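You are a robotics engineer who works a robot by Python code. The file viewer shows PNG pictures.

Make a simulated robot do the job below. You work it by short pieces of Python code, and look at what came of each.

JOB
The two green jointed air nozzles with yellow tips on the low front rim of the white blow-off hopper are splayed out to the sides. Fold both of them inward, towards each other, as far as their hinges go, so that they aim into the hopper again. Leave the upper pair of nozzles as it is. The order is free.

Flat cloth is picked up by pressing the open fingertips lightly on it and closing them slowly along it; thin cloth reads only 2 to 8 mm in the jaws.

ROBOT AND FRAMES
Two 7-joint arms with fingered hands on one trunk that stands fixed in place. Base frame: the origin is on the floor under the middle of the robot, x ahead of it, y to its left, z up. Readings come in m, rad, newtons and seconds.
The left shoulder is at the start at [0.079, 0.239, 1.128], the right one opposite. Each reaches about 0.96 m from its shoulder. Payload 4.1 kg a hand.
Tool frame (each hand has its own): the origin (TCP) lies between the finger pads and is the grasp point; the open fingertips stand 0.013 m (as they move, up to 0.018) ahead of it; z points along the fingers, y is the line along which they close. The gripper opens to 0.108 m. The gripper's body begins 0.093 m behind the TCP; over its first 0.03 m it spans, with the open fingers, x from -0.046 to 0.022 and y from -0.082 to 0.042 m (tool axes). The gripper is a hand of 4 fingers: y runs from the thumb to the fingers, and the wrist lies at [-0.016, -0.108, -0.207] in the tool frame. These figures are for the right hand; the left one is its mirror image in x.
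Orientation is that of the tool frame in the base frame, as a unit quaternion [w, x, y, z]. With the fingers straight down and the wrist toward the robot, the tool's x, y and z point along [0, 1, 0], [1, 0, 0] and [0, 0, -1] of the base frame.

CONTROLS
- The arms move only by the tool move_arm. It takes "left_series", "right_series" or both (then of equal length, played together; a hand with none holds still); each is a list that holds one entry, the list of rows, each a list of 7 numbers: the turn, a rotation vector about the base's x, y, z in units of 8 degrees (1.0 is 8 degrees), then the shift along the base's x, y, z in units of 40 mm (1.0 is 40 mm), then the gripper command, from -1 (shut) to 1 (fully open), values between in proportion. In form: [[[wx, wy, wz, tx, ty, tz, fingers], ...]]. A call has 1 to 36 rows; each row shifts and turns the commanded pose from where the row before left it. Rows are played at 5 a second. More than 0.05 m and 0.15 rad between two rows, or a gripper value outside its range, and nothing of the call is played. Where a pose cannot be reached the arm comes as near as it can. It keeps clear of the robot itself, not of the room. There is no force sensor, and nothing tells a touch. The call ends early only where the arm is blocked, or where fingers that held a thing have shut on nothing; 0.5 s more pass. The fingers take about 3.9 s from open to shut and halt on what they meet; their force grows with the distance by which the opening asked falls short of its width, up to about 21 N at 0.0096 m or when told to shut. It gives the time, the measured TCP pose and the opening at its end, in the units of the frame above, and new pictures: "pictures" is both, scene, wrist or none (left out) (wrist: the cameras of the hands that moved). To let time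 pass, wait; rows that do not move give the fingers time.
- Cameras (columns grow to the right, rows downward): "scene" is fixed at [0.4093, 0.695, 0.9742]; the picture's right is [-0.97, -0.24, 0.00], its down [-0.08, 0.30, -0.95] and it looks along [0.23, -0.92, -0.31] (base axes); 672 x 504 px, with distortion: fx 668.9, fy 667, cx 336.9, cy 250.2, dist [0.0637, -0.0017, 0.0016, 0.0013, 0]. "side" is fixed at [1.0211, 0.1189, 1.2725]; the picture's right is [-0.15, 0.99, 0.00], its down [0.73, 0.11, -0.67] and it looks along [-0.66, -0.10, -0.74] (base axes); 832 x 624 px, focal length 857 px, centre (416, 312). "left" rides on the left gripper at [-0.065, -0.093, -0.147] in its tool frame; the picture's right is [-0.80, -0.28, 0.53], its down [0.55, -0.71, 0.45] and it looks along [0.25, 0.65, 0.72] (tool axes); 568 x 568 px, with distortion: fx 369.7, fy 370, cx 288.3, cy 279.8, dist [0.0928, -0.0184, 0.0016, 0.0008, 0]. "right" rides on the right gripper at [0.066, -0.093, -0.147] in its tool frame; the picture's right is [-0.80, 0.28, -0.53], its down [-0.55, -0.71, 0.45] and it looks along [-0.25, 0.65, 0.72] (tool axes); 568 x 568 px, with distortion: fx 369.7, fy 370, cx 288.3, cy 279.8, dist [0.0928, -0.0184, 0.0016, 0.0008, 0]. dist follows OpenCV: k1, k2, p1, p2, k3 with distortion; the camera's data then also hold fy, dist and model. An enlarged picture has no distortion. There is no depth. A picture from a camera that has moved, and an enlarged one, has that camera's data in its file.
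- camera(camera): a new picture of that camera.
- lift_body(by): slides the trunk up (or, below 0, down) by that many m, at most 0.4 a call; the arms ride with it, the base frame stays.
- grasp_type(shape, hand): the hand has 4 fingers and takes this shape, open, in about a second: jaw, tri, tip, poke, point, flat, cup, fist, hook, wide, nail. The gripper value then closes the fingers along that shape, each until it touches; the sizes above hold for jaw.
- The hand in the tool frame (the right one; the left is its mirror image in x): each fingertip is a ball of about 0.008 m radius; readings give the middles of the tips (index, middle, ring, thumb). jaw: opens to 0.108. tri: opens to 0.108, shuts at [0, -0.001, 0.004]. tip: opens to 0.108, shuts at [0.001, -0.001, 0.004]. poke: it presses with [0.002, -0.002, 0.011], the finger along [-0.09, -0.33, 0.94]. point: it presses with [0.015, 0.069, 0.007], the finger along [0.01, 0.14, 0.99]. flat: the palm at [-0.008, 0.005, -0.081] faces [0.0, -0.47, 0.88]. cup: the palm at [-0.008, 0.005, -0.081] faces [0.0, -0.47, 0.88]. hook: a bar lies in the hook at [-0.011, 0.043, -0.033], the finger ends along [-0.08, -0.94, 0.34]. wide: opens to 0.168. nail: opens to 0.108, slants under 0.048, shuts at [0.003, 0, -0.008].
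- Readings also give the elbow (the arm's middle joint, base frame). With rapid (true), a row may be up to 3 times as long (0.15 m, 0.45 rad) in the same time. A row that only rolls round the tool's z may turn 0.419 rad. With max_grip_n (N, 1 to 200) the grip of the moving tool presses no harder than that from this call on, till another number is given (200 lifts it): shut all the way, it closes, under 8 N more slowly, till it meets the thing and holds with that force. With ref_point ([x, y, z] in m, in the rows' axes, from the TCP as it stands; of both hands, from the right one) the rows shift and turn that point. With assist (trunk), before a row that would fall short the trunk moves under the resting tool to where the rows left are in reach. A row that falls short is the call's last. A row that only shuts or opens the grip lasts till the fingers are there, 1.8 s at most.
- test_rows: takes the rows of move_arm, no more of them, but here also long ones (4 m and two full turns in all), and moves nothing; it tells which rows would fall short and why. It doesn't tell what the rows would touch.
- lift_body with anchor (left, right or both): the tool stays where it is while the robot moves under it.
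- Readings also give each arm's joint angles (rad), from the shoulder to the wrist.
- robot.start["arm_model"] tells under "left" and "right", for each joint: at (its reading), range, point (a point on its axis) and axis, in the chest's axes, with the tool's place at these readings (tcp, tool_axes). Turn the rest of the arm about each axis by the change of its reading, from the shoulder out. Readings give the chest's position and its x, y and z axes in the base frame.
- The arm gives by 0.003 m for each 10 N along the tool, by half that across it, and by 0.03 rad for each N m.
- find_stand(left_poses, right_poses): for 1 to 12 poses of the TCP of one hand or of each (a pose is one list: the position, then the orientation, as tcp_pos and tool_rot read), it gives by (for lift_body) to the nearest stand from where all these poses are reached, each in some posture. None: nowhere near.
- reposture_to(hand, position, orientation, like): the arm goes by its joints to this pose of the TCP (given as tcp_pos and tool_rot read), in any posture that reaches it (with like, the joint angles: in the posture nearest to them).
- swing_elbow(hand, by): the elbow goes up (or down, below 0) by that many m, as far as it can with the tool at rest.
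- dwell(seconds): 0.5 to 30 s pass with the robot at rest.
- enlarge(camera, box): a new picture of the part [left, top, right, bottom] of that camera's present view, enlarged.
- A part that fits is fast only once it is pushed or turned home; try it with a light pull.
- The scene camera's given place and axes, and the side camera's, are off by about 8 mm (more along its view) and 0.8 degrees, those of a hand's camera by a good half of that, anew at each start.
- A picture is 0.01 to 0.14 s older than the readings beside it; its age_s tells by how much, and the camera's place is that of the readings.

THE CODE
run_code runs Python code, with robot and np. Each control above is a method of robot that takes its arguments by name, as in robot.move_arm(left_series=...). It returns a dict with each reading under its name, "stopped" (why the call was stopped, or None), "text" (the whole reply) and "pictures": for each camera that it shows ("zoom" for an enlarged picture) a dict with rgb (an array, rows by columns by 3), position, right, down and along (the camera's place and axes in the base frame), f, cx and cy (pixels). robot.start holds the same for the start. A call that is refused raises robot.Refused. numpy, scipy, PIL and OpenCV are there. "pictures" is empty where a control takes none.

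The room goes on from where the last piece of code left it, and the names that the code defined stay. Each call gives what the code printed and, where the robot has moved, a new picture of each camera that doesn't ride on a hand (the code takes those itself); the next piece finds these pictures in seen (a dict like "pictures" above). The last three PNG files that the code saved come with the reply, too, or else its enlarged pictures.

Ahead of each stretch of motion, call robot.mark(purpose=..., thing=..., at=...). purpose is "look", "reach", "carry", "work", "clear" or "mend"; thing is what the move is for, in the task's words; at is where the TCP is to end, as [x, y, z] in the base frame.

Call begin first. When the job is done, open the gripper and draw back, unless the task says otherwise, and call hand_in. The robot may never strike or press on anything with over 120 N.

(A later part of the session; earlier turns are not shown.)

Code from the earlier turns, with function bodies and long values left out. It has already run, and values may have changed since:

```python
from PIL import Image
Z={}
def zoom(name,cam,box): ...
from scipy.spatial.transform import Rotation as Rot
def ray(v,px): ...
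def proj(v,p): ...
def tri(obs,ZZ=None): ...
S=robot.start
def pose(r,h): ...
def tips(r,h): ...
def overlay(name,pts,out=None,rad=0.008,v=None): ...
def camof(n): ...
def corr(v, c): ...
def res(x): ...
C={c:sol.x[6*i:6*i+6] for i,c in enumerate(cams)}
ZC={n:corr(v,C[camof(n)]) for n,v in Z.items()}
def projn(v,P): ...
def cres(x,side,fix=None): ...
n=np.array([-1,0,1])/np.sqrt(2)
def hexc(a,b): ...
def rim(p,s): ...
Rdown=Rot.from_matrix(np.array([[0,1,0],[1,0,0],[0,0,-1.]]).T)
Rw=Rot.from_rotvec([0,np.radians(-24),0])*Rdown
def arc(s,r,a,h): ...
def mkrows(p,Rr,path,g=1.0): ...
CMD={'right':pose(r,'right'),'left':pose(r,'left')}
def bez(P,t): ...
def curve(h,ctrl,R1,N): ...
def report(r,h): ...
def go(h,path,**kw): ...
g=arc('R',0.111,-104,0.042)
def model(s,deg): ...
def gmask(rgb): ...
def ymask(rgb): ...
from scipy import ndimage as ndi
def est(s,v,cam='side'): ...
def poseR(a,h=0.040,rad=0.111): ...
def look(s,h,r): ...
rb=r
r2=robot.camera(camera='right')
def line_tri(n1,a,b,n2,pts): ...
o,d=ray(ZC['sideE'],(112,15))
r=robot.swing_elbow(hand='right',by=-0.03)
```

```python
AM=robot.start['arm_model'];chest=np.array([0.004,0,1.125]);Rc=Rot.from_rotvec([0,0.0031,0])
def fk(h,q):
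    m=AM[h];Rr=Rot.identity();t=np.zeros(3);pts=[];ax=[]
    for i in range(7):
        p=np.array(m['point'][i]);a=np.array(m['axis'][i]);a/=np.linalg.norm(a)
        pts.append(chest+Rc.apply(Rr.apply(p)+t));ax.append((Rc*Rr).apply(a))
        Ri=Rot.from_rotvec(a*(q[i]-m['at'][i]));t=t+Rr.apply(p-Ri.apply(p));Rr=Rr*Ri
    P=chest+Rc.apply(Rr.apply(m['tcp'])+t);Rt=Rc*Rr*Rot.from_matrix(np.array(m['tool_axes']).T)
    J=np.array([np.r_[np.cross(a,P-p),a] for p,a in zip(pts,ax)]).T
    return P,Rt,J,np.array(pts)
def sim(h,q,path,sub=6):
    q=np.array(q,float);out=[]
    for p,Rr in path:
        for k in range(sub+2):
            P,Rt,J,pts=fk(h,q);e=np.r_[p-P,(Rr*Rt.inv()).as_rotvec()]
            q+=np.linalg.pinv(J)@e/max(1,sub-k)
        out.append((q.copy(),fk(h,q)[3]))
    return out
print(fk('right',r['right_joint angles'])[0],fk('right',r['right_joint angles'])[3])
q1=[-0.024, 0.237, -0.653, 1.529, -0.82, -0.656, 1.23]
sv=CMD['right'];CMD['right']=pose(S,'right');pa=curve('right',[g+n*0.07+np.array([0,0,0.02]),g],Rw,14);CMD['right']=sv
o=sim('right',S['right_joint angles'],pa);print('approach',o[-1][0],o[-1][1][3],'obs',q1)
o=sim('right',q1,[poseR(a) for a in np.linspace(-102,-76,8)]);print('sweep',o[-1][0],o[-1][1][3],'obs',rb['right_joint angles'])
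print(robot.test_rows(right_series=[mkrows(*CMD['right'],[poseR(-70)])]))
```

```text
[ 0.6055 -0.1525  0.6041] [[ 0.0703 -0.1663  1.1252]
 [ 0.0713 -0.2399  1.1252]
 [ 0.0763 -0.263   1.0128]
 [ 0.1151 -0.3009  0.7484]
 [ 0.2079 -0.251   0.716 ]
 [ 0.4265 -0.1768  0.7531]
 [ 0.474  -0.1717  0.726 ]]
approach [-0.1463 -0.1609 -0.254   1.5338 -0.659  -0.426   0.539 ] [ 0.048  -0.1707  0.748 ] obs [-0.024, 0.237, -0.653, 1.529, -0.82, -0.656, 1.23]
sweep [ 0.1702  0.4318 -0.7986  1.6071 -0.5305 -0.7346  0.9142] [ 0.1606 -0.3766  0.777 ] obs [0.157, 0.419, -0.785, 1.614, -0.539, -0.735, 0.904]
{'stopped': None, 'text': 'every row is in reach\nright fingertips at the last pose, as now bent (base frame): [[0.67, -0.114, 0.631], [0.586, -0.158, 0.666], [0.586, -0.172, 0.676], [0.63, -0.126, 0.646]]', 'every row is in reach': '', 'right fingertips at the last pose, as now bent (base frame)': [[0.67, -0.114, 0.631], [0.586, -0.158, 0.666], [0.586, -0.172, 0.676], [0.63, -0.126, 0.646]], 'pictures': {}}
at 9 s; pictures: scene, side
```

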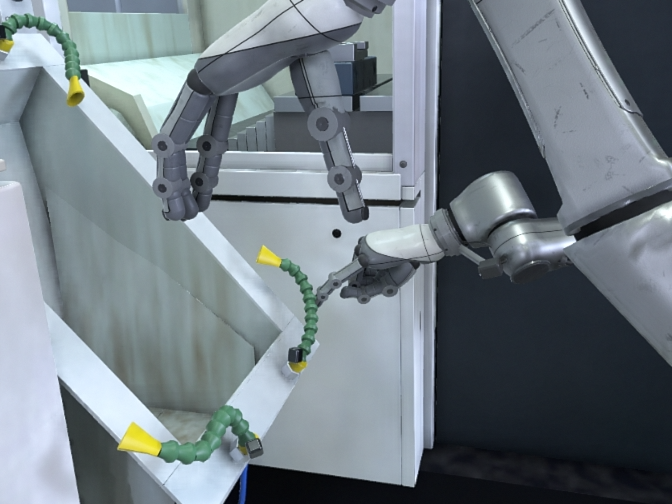

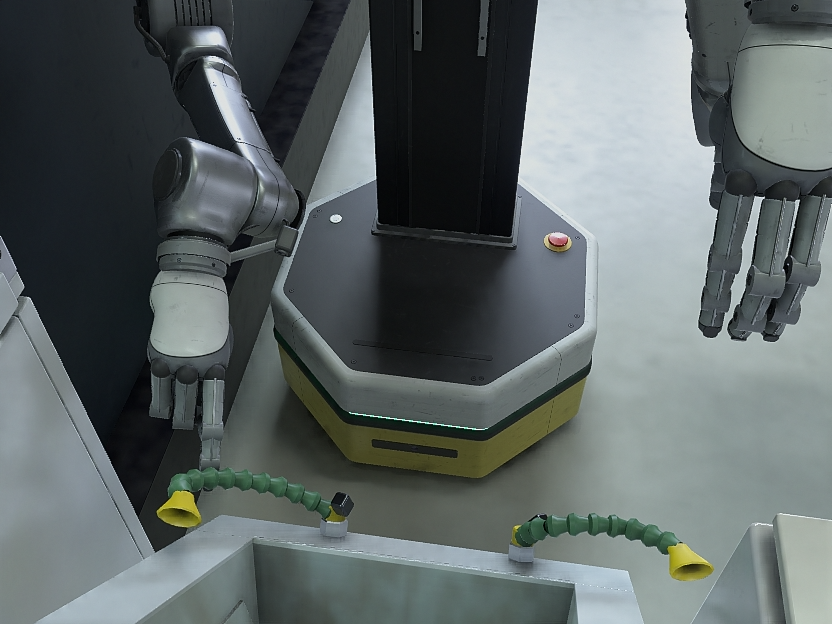

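```python
TIP={'right':np.array([0.015,0.0665,0.001]),'left':np.array([-0.015,0.0665,0.001])}
RR=CMD['right'][1]
def poseR(a,h=0.041,rad=0.111): return arc('R',rad,a,h)-RR.apply(TIP['right']),RR
o=sim('right',r['right_joint angles'],[poseR(a) for a in range(-70,1,10)])
print([x[1][3].round(3) for x in o])
path=[poseR(a) for a in np.linspace(-72,-52,8)]
if min(x[1][3][1] for x in o[:4])>-0.335:
    robot.mark(purpose='work',thing='right green air nozzle on the low front rim',at=[float(a) for a in path[-1][0]])
    r=go('right',path,pictures='wrist');print(r['right_elbow'],r['chest position']);look('R','right',r)
```

```text
[array([ 0.123, -0.3  ,  0.749]), array([ 0.138, -0.297,  0.751]), array([ 0.152, -0.29 ,  0.753]), array([ 0.164, -0.281,  0.754]), array([ 0.175, -0.269,  0.756]), array([ 0.183, -0.256,  0.757]), array([ 0.19 , -0.242,  0.759]), array([ 0.194, -0.228,  0.76 ])]
stopped None t 11.2 tcp err mm [-1.6015  0.3935  1.6291] rot err deg [-0.0017 -0.2848 -0.2174]
index defl mm [-0.1  0.8 -0.6]
meas r 0.1114 ang -51.40 h 0.0437
cmd r 0.1110 ang -52.00 h 0.0410
[0.1496, -0.3018, 0.7565] [0.0043, -0.0, 1.1251]
scene angle (np.float64(44.0), np.float64(0.71))
side angle (np.float64(42.8), np.float64(0.82))
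at 11 s; pictures: scene, side, w.png, sceneA.png, sideA.png
```

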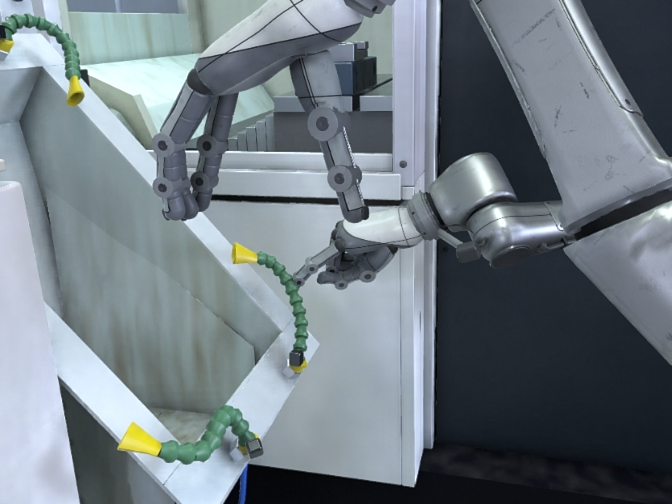

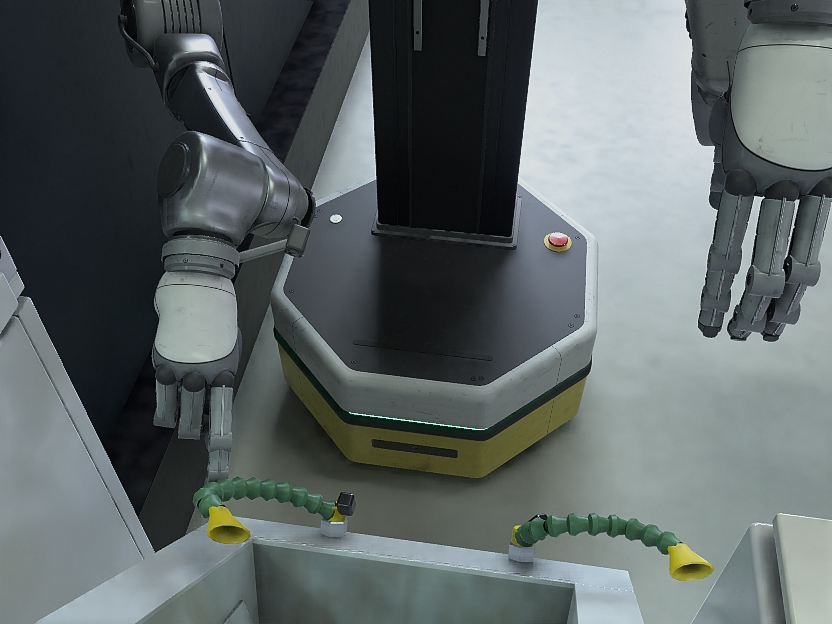

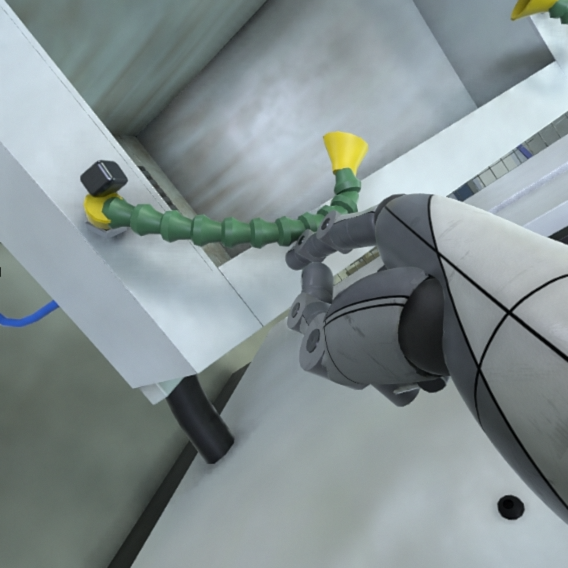

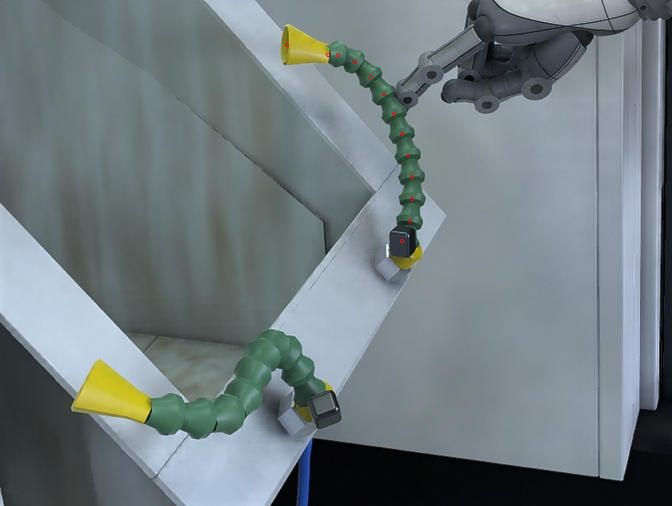

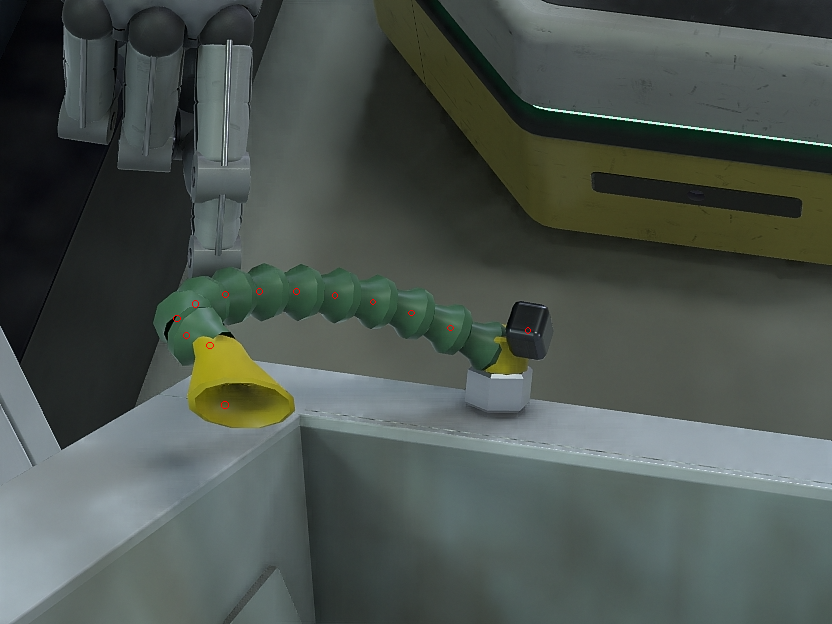

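```python
def esty(s,v,cam='side'):
    a0=est(s,v,cam)[0];v=corr(v,C[cam]);lab,k=ndi.label(ndi.binary_fill_holes(ndi.binary_closing(ymask(v['rgb']),iterations=2)))
    f=lambda a:proj(v,(lambda m:0.72*m[-2]+0.28*m[-3])(model(s,a)))
    cs=[(np.array(ndi.center_of_mass(lab==i))[::-1]) for i in range(1,k+1) if (lab==i).sum()>100]
    c=min(cs,key=lambda c:np.linalg.norm(c-f(a0)))
    A=np.arange(a0-15,a0+15,0.05);e=[np.linalg.norm(f(a)-c) for a in A];i=np.argmin(e)
    return round(float(A[i]),2),round(float(e[i]),1),c.round(1)
print('start',esty('R',Z['sideR']),esty('L',Z['sideL']),'now',esty('R',Z['sideA']))
def look(s,h,r):
    if h in r['pictures']: Image.fromarray(r['pictures'][h]['rgb']).save('w.png')
    print('elbow',r[h+'_elbow'],'chest',r['chest position'])
    for nm,cam,box in (('sideA','side',[130,370,470,624] if s=='R' else [400,370,740,624]),('sceneA','scene',[80,200,440,470])):
        v=robot.enlarge(camera=cam,box=box)['pictures']['zoom'];Z[nm]=v
        if cam=='side': a=esty(s,v,cam);print(cam,'angle',a)
        overlay(nm,model(s,a[0]),out='o'+nm,rad=0.001,v=corr(v,C[cam]))
path=[poseR(a,h=0.040) for a in np.linspace(-50,-42,5)]
robot.mark(purpose='work',thing='right green air nozzle on the low front rim',at=[float(a) for a in path[-1][0]])
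r=go('right',path,pictures='wrist');look('R','right',r)
```

```text
start (-0.9, 1.0, array([132.3, 252.9])) (0.75, 1.8, array([695.2, 433.1])) now (44.4, 5.1, array([233.8, 386.5]))
stopped None t 12.6 tcp err mm [-1.9146 -0.2022 -0.9698] rot err deg [ 0.0559 -0.1711 -0.1413]
index defl mm [-0.1  0.8 -0.6]
meas r 0.1104 ang -42.38 h 0.0411
cmd r 0.1110 ang -42.00 h 0.0400
elbow [0.1678, -0.2934, 0.756] chest [0.0044, -0.0, 1.1251]
side angle (54.4, 6.4, array([312.9, 404.6]))
at 13 s; pictures: scene, side, w.png, osideA.png, osceneA.png
```

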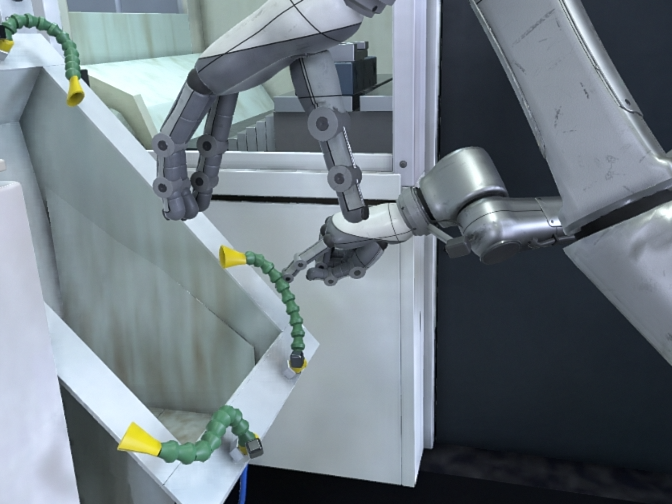

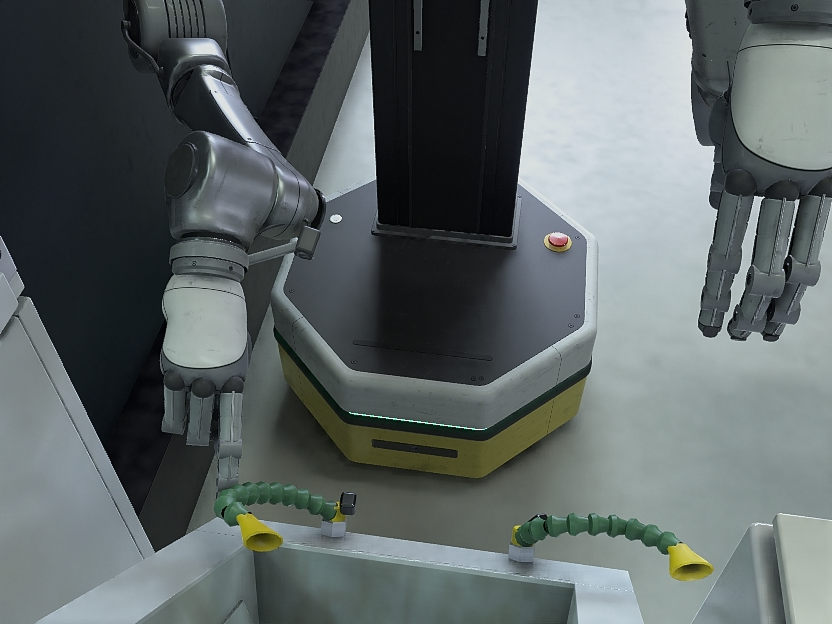

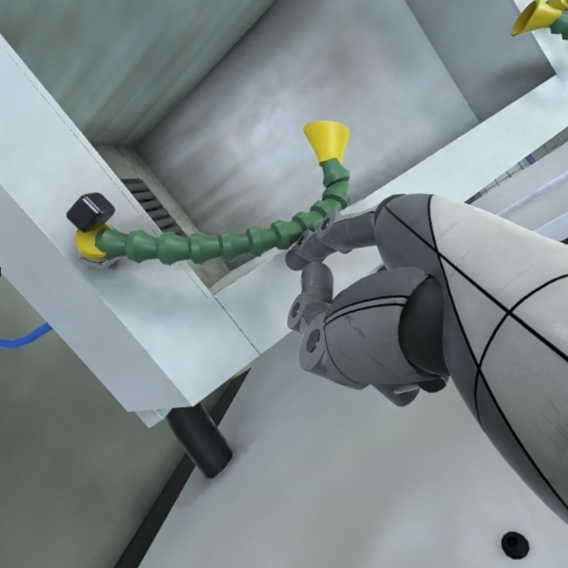

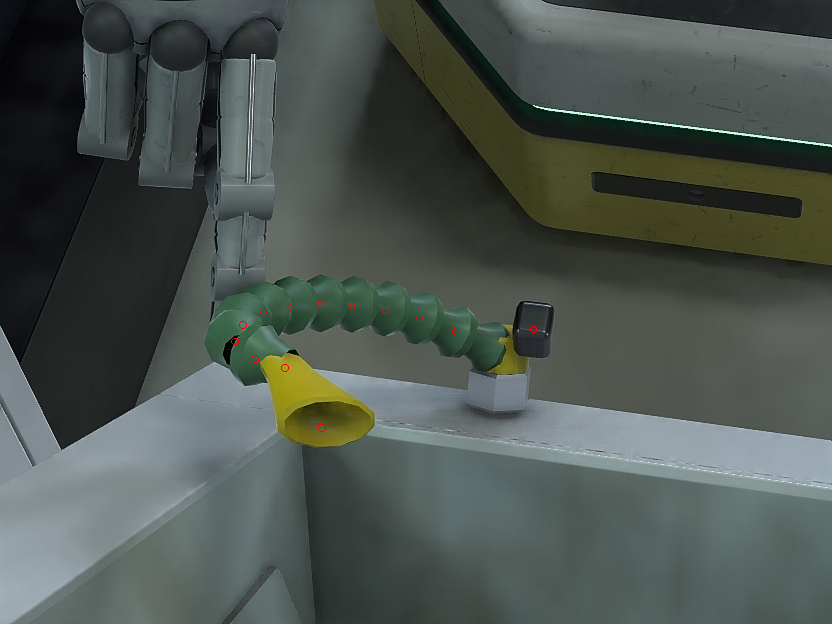

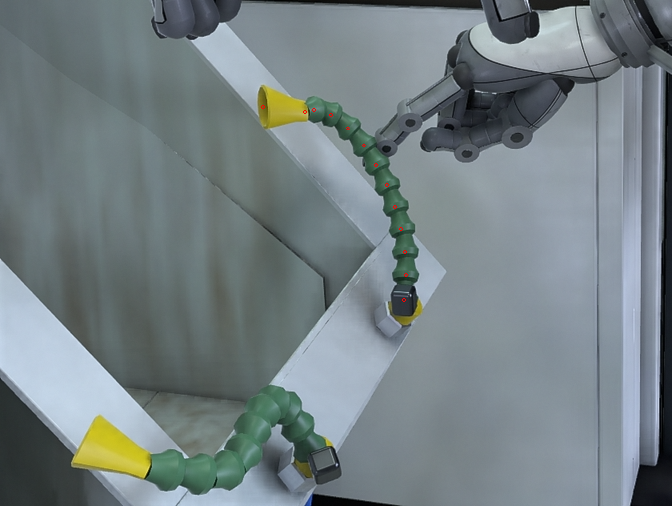

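```python
aR=-42.;last=54.4
ref=np.array(r['right_fingertips'][0])
for k in range(3):
    path=[poseR(a,h=0.040) for a in aR+np.array([2,4,6,8.])]
    robot.mark(purpose='work',thing='right green air nozzle on the low front rim',at=[float(a) for a in path[-1][0]])
    r=go('right',path);aR+=8
    v=robot.enlarge(camera='side',box=[130,370,470,624])['pictures']['zoom'];a=esty('R',v);print(a,r['right_elbow'])
    d=a[0]-last;last=a[0]
    if r['stopped'] or d<6.5 or np.linalg.norm(np.array(r['right_fingertips'][0])-ref)>0.002 or r['right_elbow'][1]<-0.33: break
look('R','right',r)
Image.fromarray(robot.camera(camera='right')['pictures']['right']['rgb']).save('w.png')
```

```text
stopped None t 13.8 tcp err mm [-0.7562 -0.1053 -0.6114] rot err deg [-0.0017 -0.2848 -0.2174]
index defl mm [-0.1  0.8 -0.6]
meas r 0.1112 ang -33.99 h 0.0406
cmd r 0.1110 ang -34.00 h 0.0400
(62.0, 7.7, array([379.9, 415.6])) [0.1832, -0.2992, 0.7623]
stopped None t 15.1 tcp err mm [-0.0313  1.4835  1.6135] rot err deg [ 0.0559 -0.1711 -0.1413]
index defl mm [-0.5  1.3 -1. ]
meas r 0.1131 ang -24.73 h 0.0418
cmd r 0.1110 ang -26.00 h 0.0400
(69.7, 8.9, array([451. , 423.8])) [0.192, -0.2905, 0.762]
stopped None t 16.4 tcp err mm [-0.2334  0.5252 -0.2885] rot err deg [ 0.1     0.0746 -0.1471]
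index defl mm [-0.3  1.8 -0.8]
meas r 0.1124 ang -17.39 h 0.0400
cmd r 0.1110 ang -18.00 h 0.0400
(76.95, 9.8, array([518.9, 428.8])) [0.2051, -0.2956, 0.7701]
elbow [0.2051, -0.2956, 0.7701] chest [0.0046, 0.0001, 1.1248]
side angle (76.95, 9.8, array([518.9, 428.8]))
at 16 s; pictures: scene, side, osideA.png, osceneA.png, w.png
```

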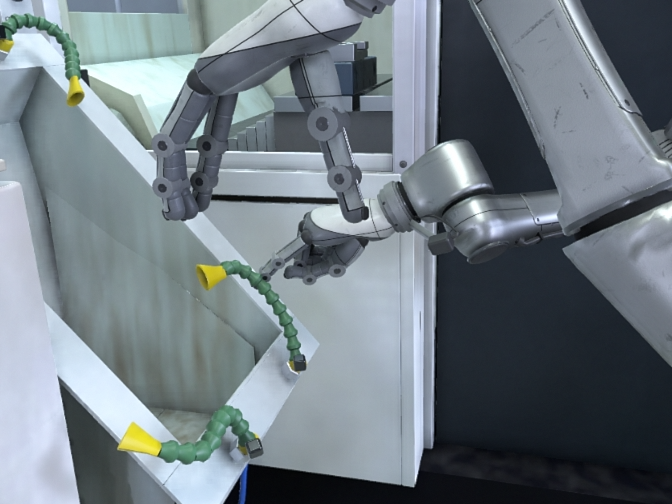

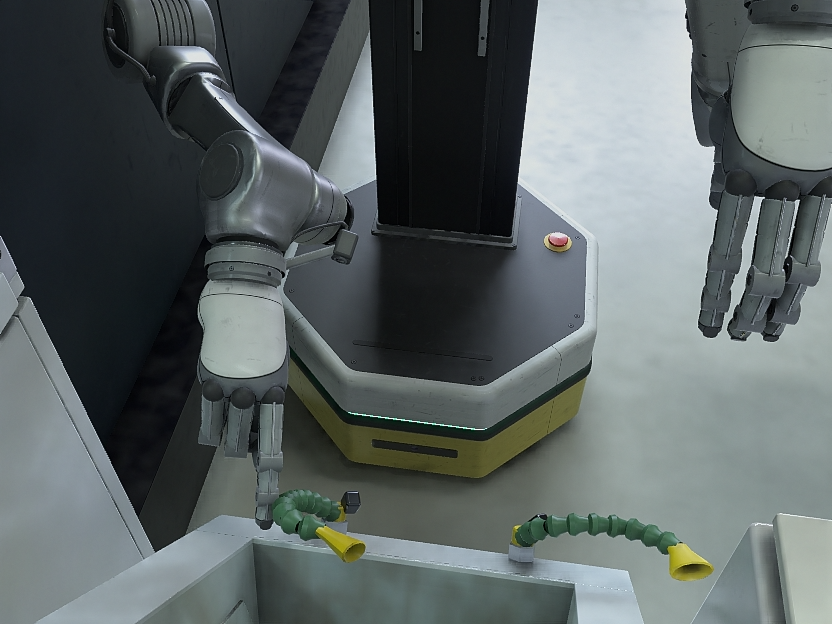

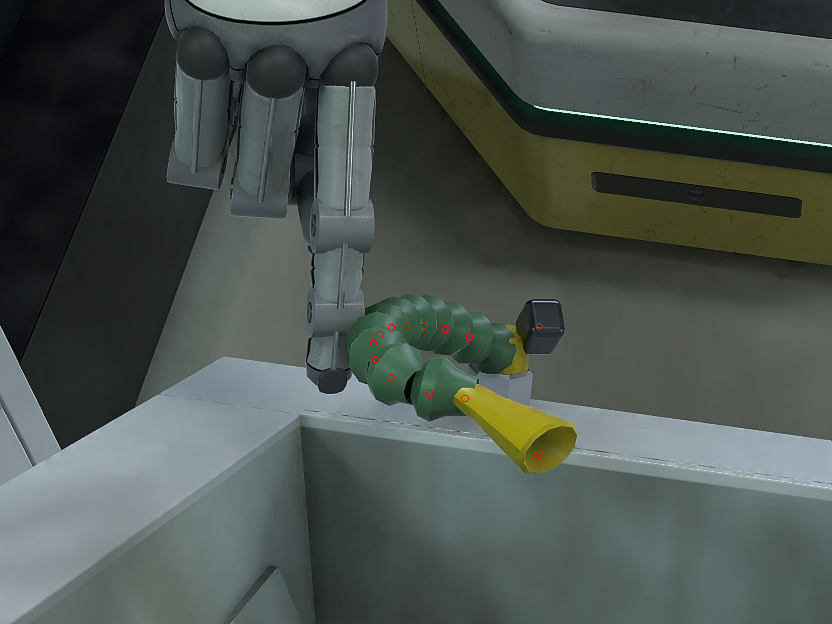

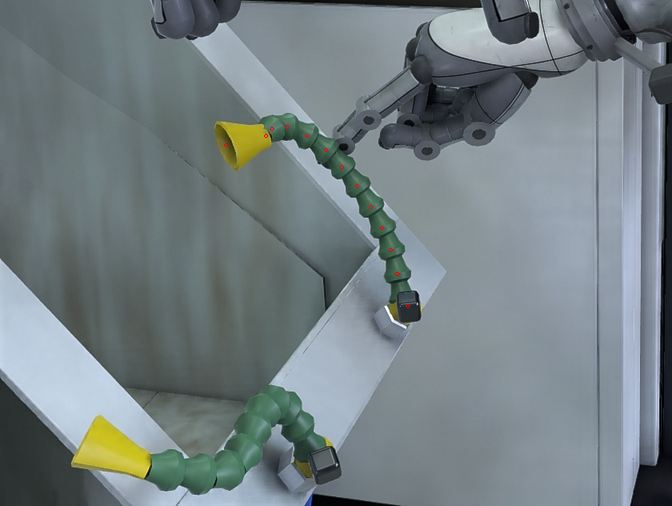

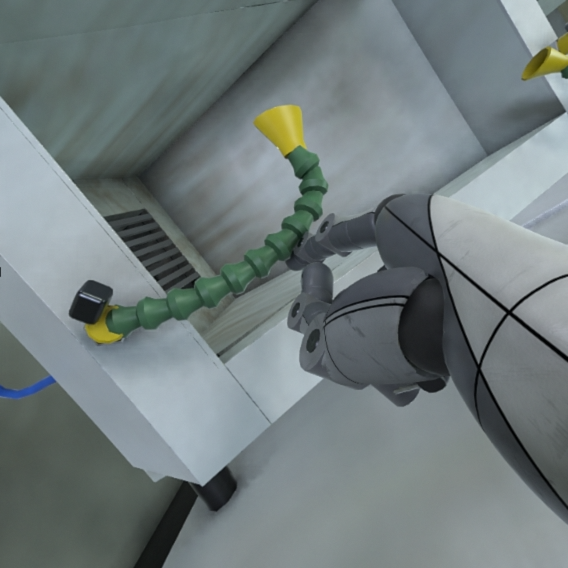

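```python
def spheres(s,deg):
    m=model(s,deg);B=m[:-3];nk,mo=m[-3],m[-2]
    d=(mo-nk)/np.linalg.norm(mo-nk);w=np.cross(n,d);w/=np.linalg.norm(w)
    P=[np.r_[b,0.009] for b in B]
    for t in np.linspace(0,1,6):
        for e in (-1,0,1): P.append(np.r_[nk+(mo-nk)*t+e*w*(0.002+0.0105*t)-d*0.002*t,0.004-0.002*t])
    return np.array(P)
def gap(aR,aL):
    A,B=spheres('R',aR),spheres('L',aL)
    D=A[:,None,:3]-B[None,:,:3];D=D-(D@n)[...,None]*n
    return (np.linalg.norm(D,axis=2)-A[:,None,3]-B[None,:,3]).min()
Ls=np.arange(60,121,5)
print('   ',Ls)
for a in (78,82,86,90,95,100,105,110): print(a,np.array([round(gap(a,b)*1000) for b in Ls]))
```

```text
[ 60  65  70  75  80  85  90  95 100 105 110 115 120]
78 [85 73 61 51 43 35 25 22 27 36 45 38 30]
82 [75 63 51 41 33 24 15 14 22 32 38 32 26]
86 [66 53 41 30 22 14  4  9 18 29 32 26 21]
90 [57 45 32 20 12  3 -2  5 15 26 25 21 16]
95 [47 35 23 10 -1 -2 -3  1 12 18 17 14 11]
100 [36 24 12  0 -1 -4 -5 -2  8 10  8  6  5]
105 [ 26  13   1  -2  -4  -5 -10  -5  -1   0   0  -1  -1]
110 [ 22  13   6   1  -5  -8 -10 -10  -8  -9  -9  -8  -6]
at 16 s; pictures: none, as the robot has not moved
```

```python
path=[poseR(a,h=0.040) for a in aR+np.array([2,4,6,8.])]
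robot.mark(purpose='work',thing='right green air nozzle on the low front rim',at=[float(a) for a in path[-1][0]])
r=go('right',path,pictures='wrist');aR+=8
look('R','right',r)
```

```text
stopped None t 17.6 tcp err mm [-0.4824 -0.1007  0.1624] rot err deg [0.1336 0.179  0.0183]
index defl mm [-0.3  1.8 -0.8]
meas r 0.1126 ang -9.73 h 0.0405
cmd r 0.1110 ang -10.00 h 0.0400
elbow [0.2196, -0.2989, 0.7753] chest [0.0043, -0.0002, 1.1247]
side angle (84.65, 10.8, array([590.6, 430.8]))
at 18 s; pictures: scene, side, w.png, osideA.png, osceneA.png
```

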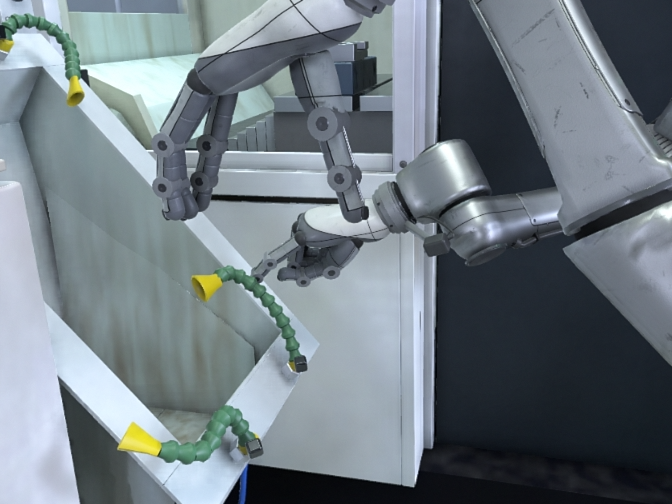

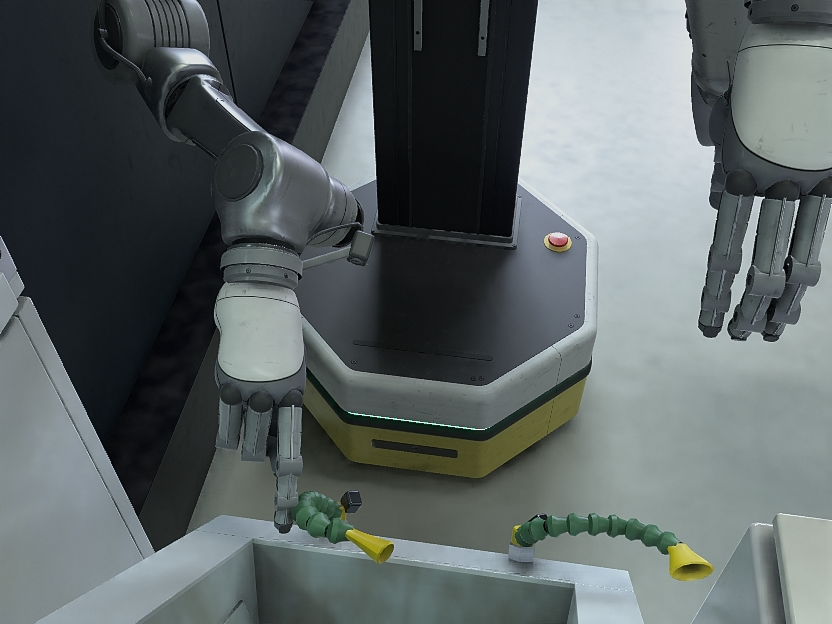

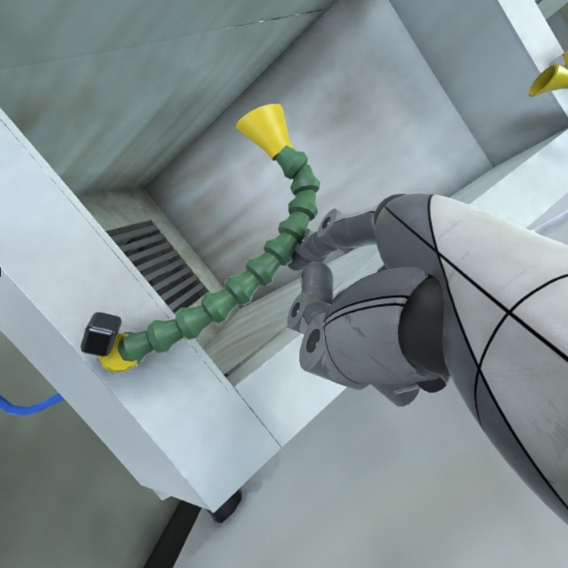

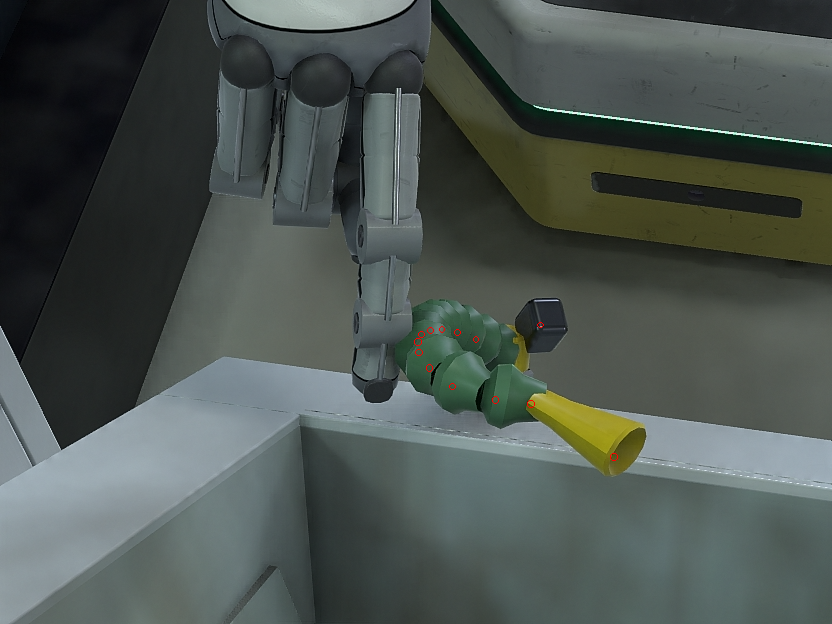

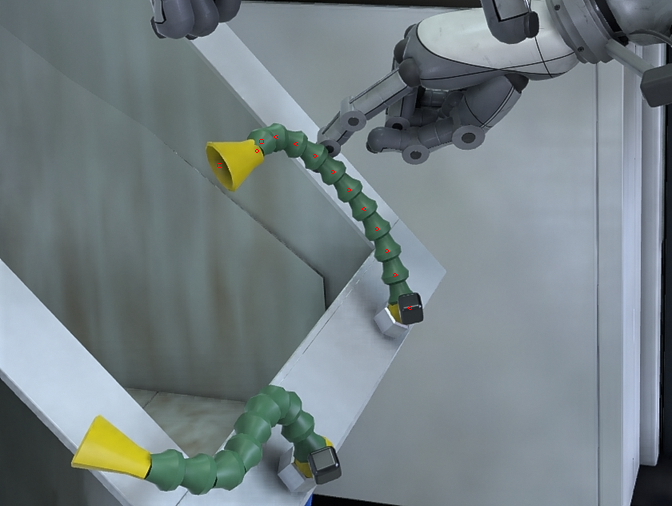

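```python
def poseL(a,h=0.040,rad=0.104):
    Rk=Rot.from_rotvec(-n*np.radians(15+(81-a)*0.2))*Rw
    return arc('L',rad,a,h)-Rk.apply(TIP['left']),Rk
CMD['left']=pose(r,'left')
gL=arc('L',0.104,81,0.040)
path=curve('left',[gL+n*0.08+np.array([0,0,0.01]),gL],poseL(81)[1],13)
sp=spheres('L',0)
for p,Rk in path[-7:]:
    F=p+Rk.apply(TIP['left']-np.outer(np.linspace(0,0.07,15),[0,0.36,0.93]))
    print((np.linalg.norm(F[:,None]-sp[None,:,:3],axis=2)-sp[:,3]-0.01).min().round(4),end=' ')
full=path+[poseL(a) for a in range(70,-41,-10)]
o=sim('left',r['left_joint angles'],full);print([x[1][3].round(3) for x in o[12::2]],o[-1][0])
t=robot.test_rows(left_series=[mkrows(*CMD['left'],full)])['text'];print(t)
Image.fromarray(robot.camera(camera='left')['pictures']['left']['rgb']).save('w.png')
```

```text
0.073 0.0494 0.0286 0.0143 0.009 0.01 0.0104 [array([0.077, 0.321, 0.75 ]), array([0.106, 0.335, 0.755]), array([0.132, 0.337, 0.759]), array([0.153, 0.33 , 0.761]), array([0.167, 0.318, 0.762]), array([0.172, 0.303, 0.76 ]), array([0.168, 0.29 , 0.757])] [ 0.1778  0.1841 -0.51    1.6565 -0.2    -0.7811 -0.0232]
every row is in reach
left fingertips at the last pose, as now bent (base frame): [[0.694, 0.096, 0.654], [0.703, 0.11, 0.662], [0.709, 0.123, 0.674], [0.607, 0.18, 0.631]]
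at 18 s; pictures: scene, side, w.png
```

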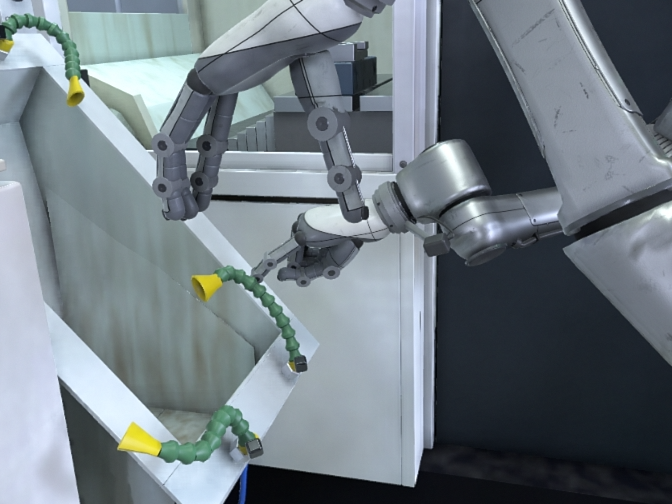

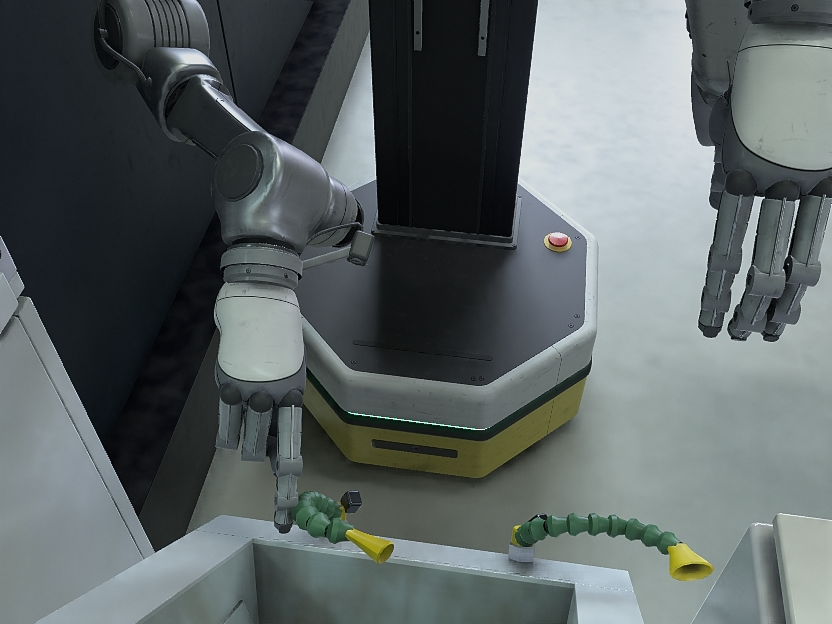

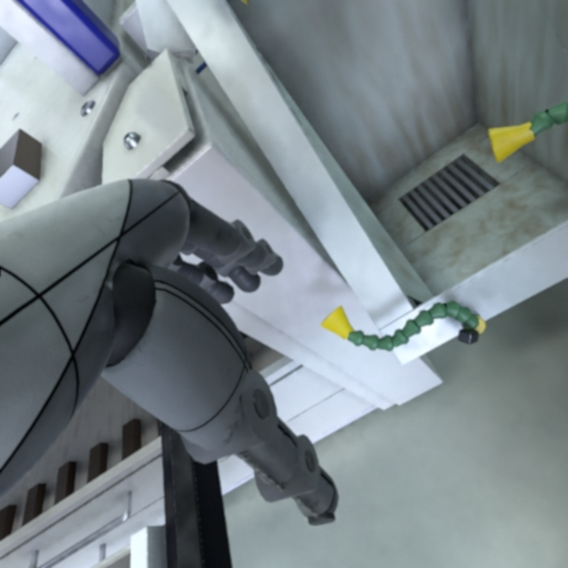

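```python
def poseL(a,h=0.040,rad=0.104):
    Rk=Rot.from_rotvec(-n*np.radians(8+(81-a)*0.25))*Rw
    return arc('L',rad,a,h)-Rk.apply(TIP['left']),Rk
robot.mark(purpose='reach',thing='left green air nozzle on the low front rim',at=[float(a) for a in poseL(81)[0]])
r=robot.grasp_type(shape='point',hand='left')
CMD['left']=pose(r,'left')
Z['left1']=robot.camera(camera='left')['pictures']['left'];Image.fromarray(Z['left1']['rgb']).save('l1.png')
pathA=curve('left',[gL+n*0.08+np.array([0,0,0.01]),gL],poseL(81)[1],13)
r=go('left',pathA[:6],pictures='wrist');print(r['left_elbow'],r['left_joint angles'])
Z['left2']=r['pictures']['left'];Image.fromarray(Z['left2']['rgb']).save('l2.png')
```

```text
stopped None t 21.4 tcp err mm [ 0.568  -0.9396 -0.2234] rot err deg [-0.1297  0.0958 -0.1329]
index defl mm [-0.5  1.  -1.1]
meas r 0.1344 ang 44.48 h 0.1600
cmd r 0.1344 ang 45.46 h 0.1602
[0.1182, 0.331, 0.7578] [0.04, 0.267, -0.225, 2.18, 0.023, -1.333, 0.283]
at 21 s; pictures: scene, side, l1.png, l2.png
```

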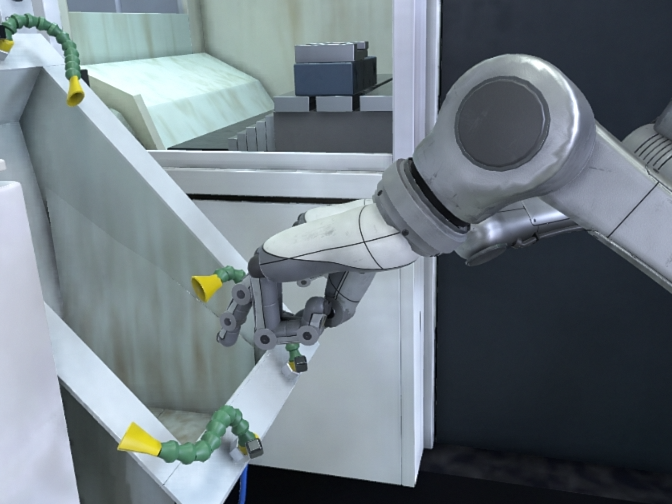

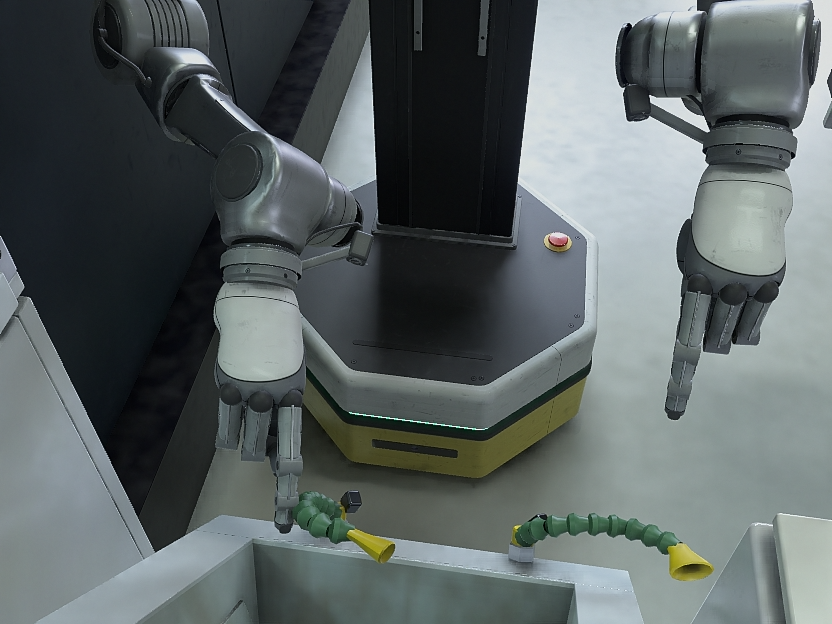

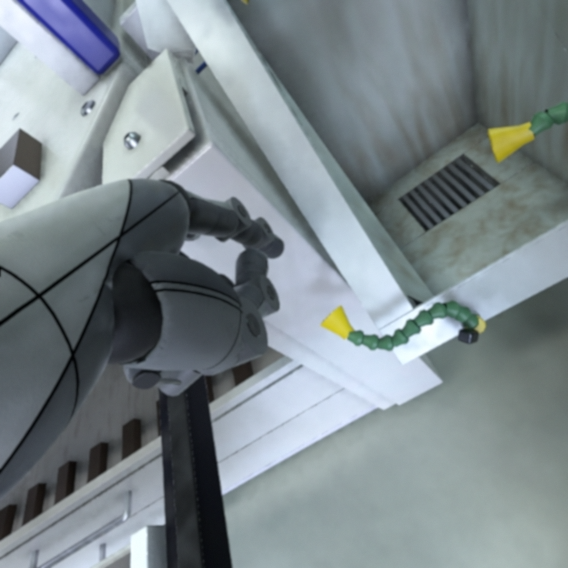

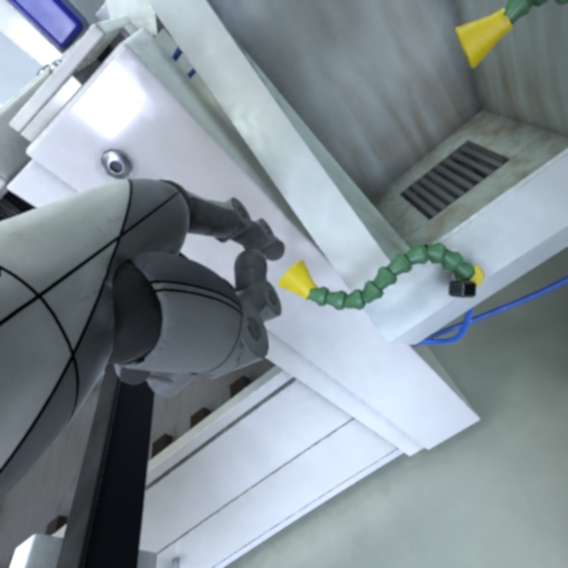

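```python
for k in ('left1','left2'): ZC[k]=corr(Z[k],C['left'])
line_tri('left1',(205,380),(231,566),'left2',[(154,395),(137,566)])
pb,e=tri(dict(left1=(131,536),left2=(14,552)),ZC);print(pb,e)
o1,d1=ray(ZC['left1'],(205,380));_,d2=ray(ZC['left1'],(231,566));N=np.cross(d1,d2);o2,d=ray(ZC['left2'],(137,566));pb=o2+d*((o1-o2)@N)/(d@N)
if pb[1]>0.5 or pb[2]<0.6:
    r=go('left',pathA[6:],pictures='wrist');print(r['left_joint angles'],r['left_fingertips']);look('L','left',r)
```

```text
[0.6999 0.4691 0.6599]
[0.5564 0.4718 0.6574]
[0.5898 0.5441 0.7096] [0.0001 0.0001]
at 21 s; pictures: none, as the robot has not moved
```

```python
zoom('sideE2','side',[600,0,832,174])
o=sim('left',r['left_joint angles'],pathA[6:]+[poseL(a) for a in range(70,-41,-10)]);print(np.array([np.r_[x[1][3],x[1][5],x[0][5]] for x in o]))
```

```text
sideE2 (624, 832, 3) {'position': array([1.0211, 0.1189, 1.2725]), 'right': array([-0.1506,  0.9886,  0.    ]), 'down': array([ 0.7347,  0.112 , -0.6691]), 'along': array([-0.6614, -0.1008, -0.7432]), 'f': 3074.1, 'cx': -659.9, 'cy': 1118.9, 'age_s': 0.07}
[[ 0.0885  0.3288  0.7525  0.3998  0.2898  0.8778 -1.1385]
 [ 0.0688  0.3234  0.7508  0.3938  0.2935  0.837  -0.9581]
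 [ 0.0587  0.3168  0.7495  0.3919  0.2967  0.7992 -0.7928]
 [ 0.0574  0.3097  0.7482  0.394   0.2994  0.767  -0.6524]
 [ 0.0628  0.3041  0.747   0.4     0.3008  0.7454 -0.5671]
 [ 0.07    0.3011  0.7464  0.407   0.3009  0.7352 -0.5369]
 [ 0.0729  0.3     0.7463  0.4098  0.3009  0.7317 -0.5267]
 [ 0.0879  0.3114  0.7487  0.425   0.2999  0.7469 -0.5677]
 [ 0.1016  0.3187  0.751   0.4381  0.2957  0.76   -0.6035]
 [ 0.1151  0.3231  0.7533  0.4502  0.2887  0.7721 -0.6374]
 [ 0.1279  0.325   0.7554  0.461   0.2792  0.7829 -0.6688]
 [ 0.1395  0.3246  0.7572  0.4702  0.2675  0.7921 -0.697 ]
 [ 0.1497  0.3223  0.7586  0.4775  0.2542  0.7994 -0.7217]
 [ 0.1581  0.3185  0.7595  0.4828  0.2396  0.8047 -0.7423]
 [ 0.1645  0.3137  0.76    0.486   0.2244  0.808  -0.7586]
 [ 0.1688  0.3084  0.76    0.4871  0.209   0.809  -0.7704]
 [ 0.1709  0.303   0.7596  0.4861  0.1941  0.808  -0.7776]
 [ 0.1709  0.298   0.7588  0.483   0.1801  0.8049 -0.7801]
 [ 0.1689  0.2938  0.7576  0.478   0.1675  0.8    -0.7783]]
at 21 s; pictures: sideE2.png
```

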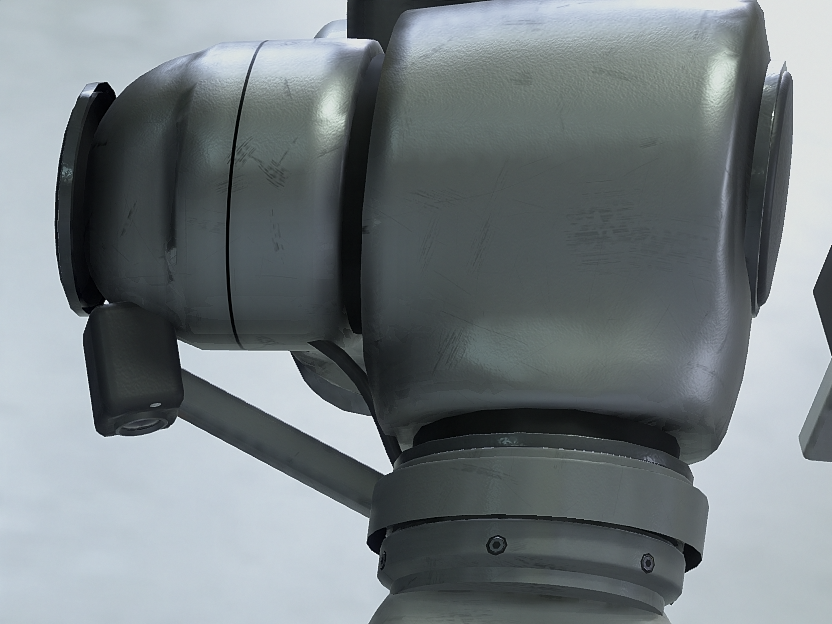

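```python
RwL=Rot.from_rotvec([0,np.radians(-17),0])*Rdown
def poseL(a,h=0.040,rad=0.104):
    Rk=Rot.from_rotvec(-n*np.radians(6+(81-a)*0.25))*RwL
    return arc('L',rad,a,h)-Rk.apply(TIP['left']),Rk
path=curve('left',[gL+np.array([-0.04,0.003,0.042]),gL],poseL(81)[1],8)
for p,Rk in path[-5:]:
    F=p+Rk.apply(TIP['left']-np.outer(np.linspace(0,0.07,15),[0,0.36,0.93]))
    print((np.linalg.norm(F[:,None]-sp[None,:,:3],axis=2)-sp[:,3]-0.01).min().round(4),end=' ')
o=sim('left',r['left_joint angles'],path+[poseL(a) for a in range(70,-41,-10)]);print(np.array([np.r_[x[1][3],x[0][5]] for x in o])[7::2])
robot.mark(purpose='reach',thing='left green air nozzle on the low front rim',at=[float(a) for a in path[-1][0]])
r=go('left',path,pictures='wrist');print(r['left_joint angles'],r['left_fingertips']);look('L','left',r)
```

```text
0.0397 0.0218 0.0111 0.0098 0.0093 [[ 0.0879  0.3068  0.7478 -0.7356]
 [ 0.1186  0.3199  0.753  -0.8097]
 [ 0.1459  0.3219  0.7577 -0.8716]
 [ 0.1682  0.3158  0.7614 -0.9206]
 [ 0.1829  0.3048  0.7633 -0.9535]
 [ 0.189   0.2926  0.763  -0.969 ]
 [ 0.1863  0.2826  0.7609 -0.9673]]
stopped None t 23.4 tcp err mm [1.3487 1.3042 0.8783] rot err deg [0.0535 0.1331 0.2167]
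index defl mm [-0.5  1.  -1.1]
meas r 0.1054 ang 79.53 h 0.0400
cmd r 0.1040 ang 81.00 h 0.0400
[-0.033, 0.218, -0.248, 1.731, -0.098, -0.737, 0.283] [[-0.0155, 0.0675, -0.0001], [0.0097, -0.008, -0.0606], [0.0272, -0.0106, -0.0672], [-0.0105, 0.0344, -0.0306]]
elbow [0.0881, 0.3156, 0.7473] chest [0.0023, 0.0006, 1.1242]
side angle (0.75, 2.4, array([702.6, 477.1]))
at 23 s; pictures: scene, side, w.png, osideA.png, osceneA.png
```

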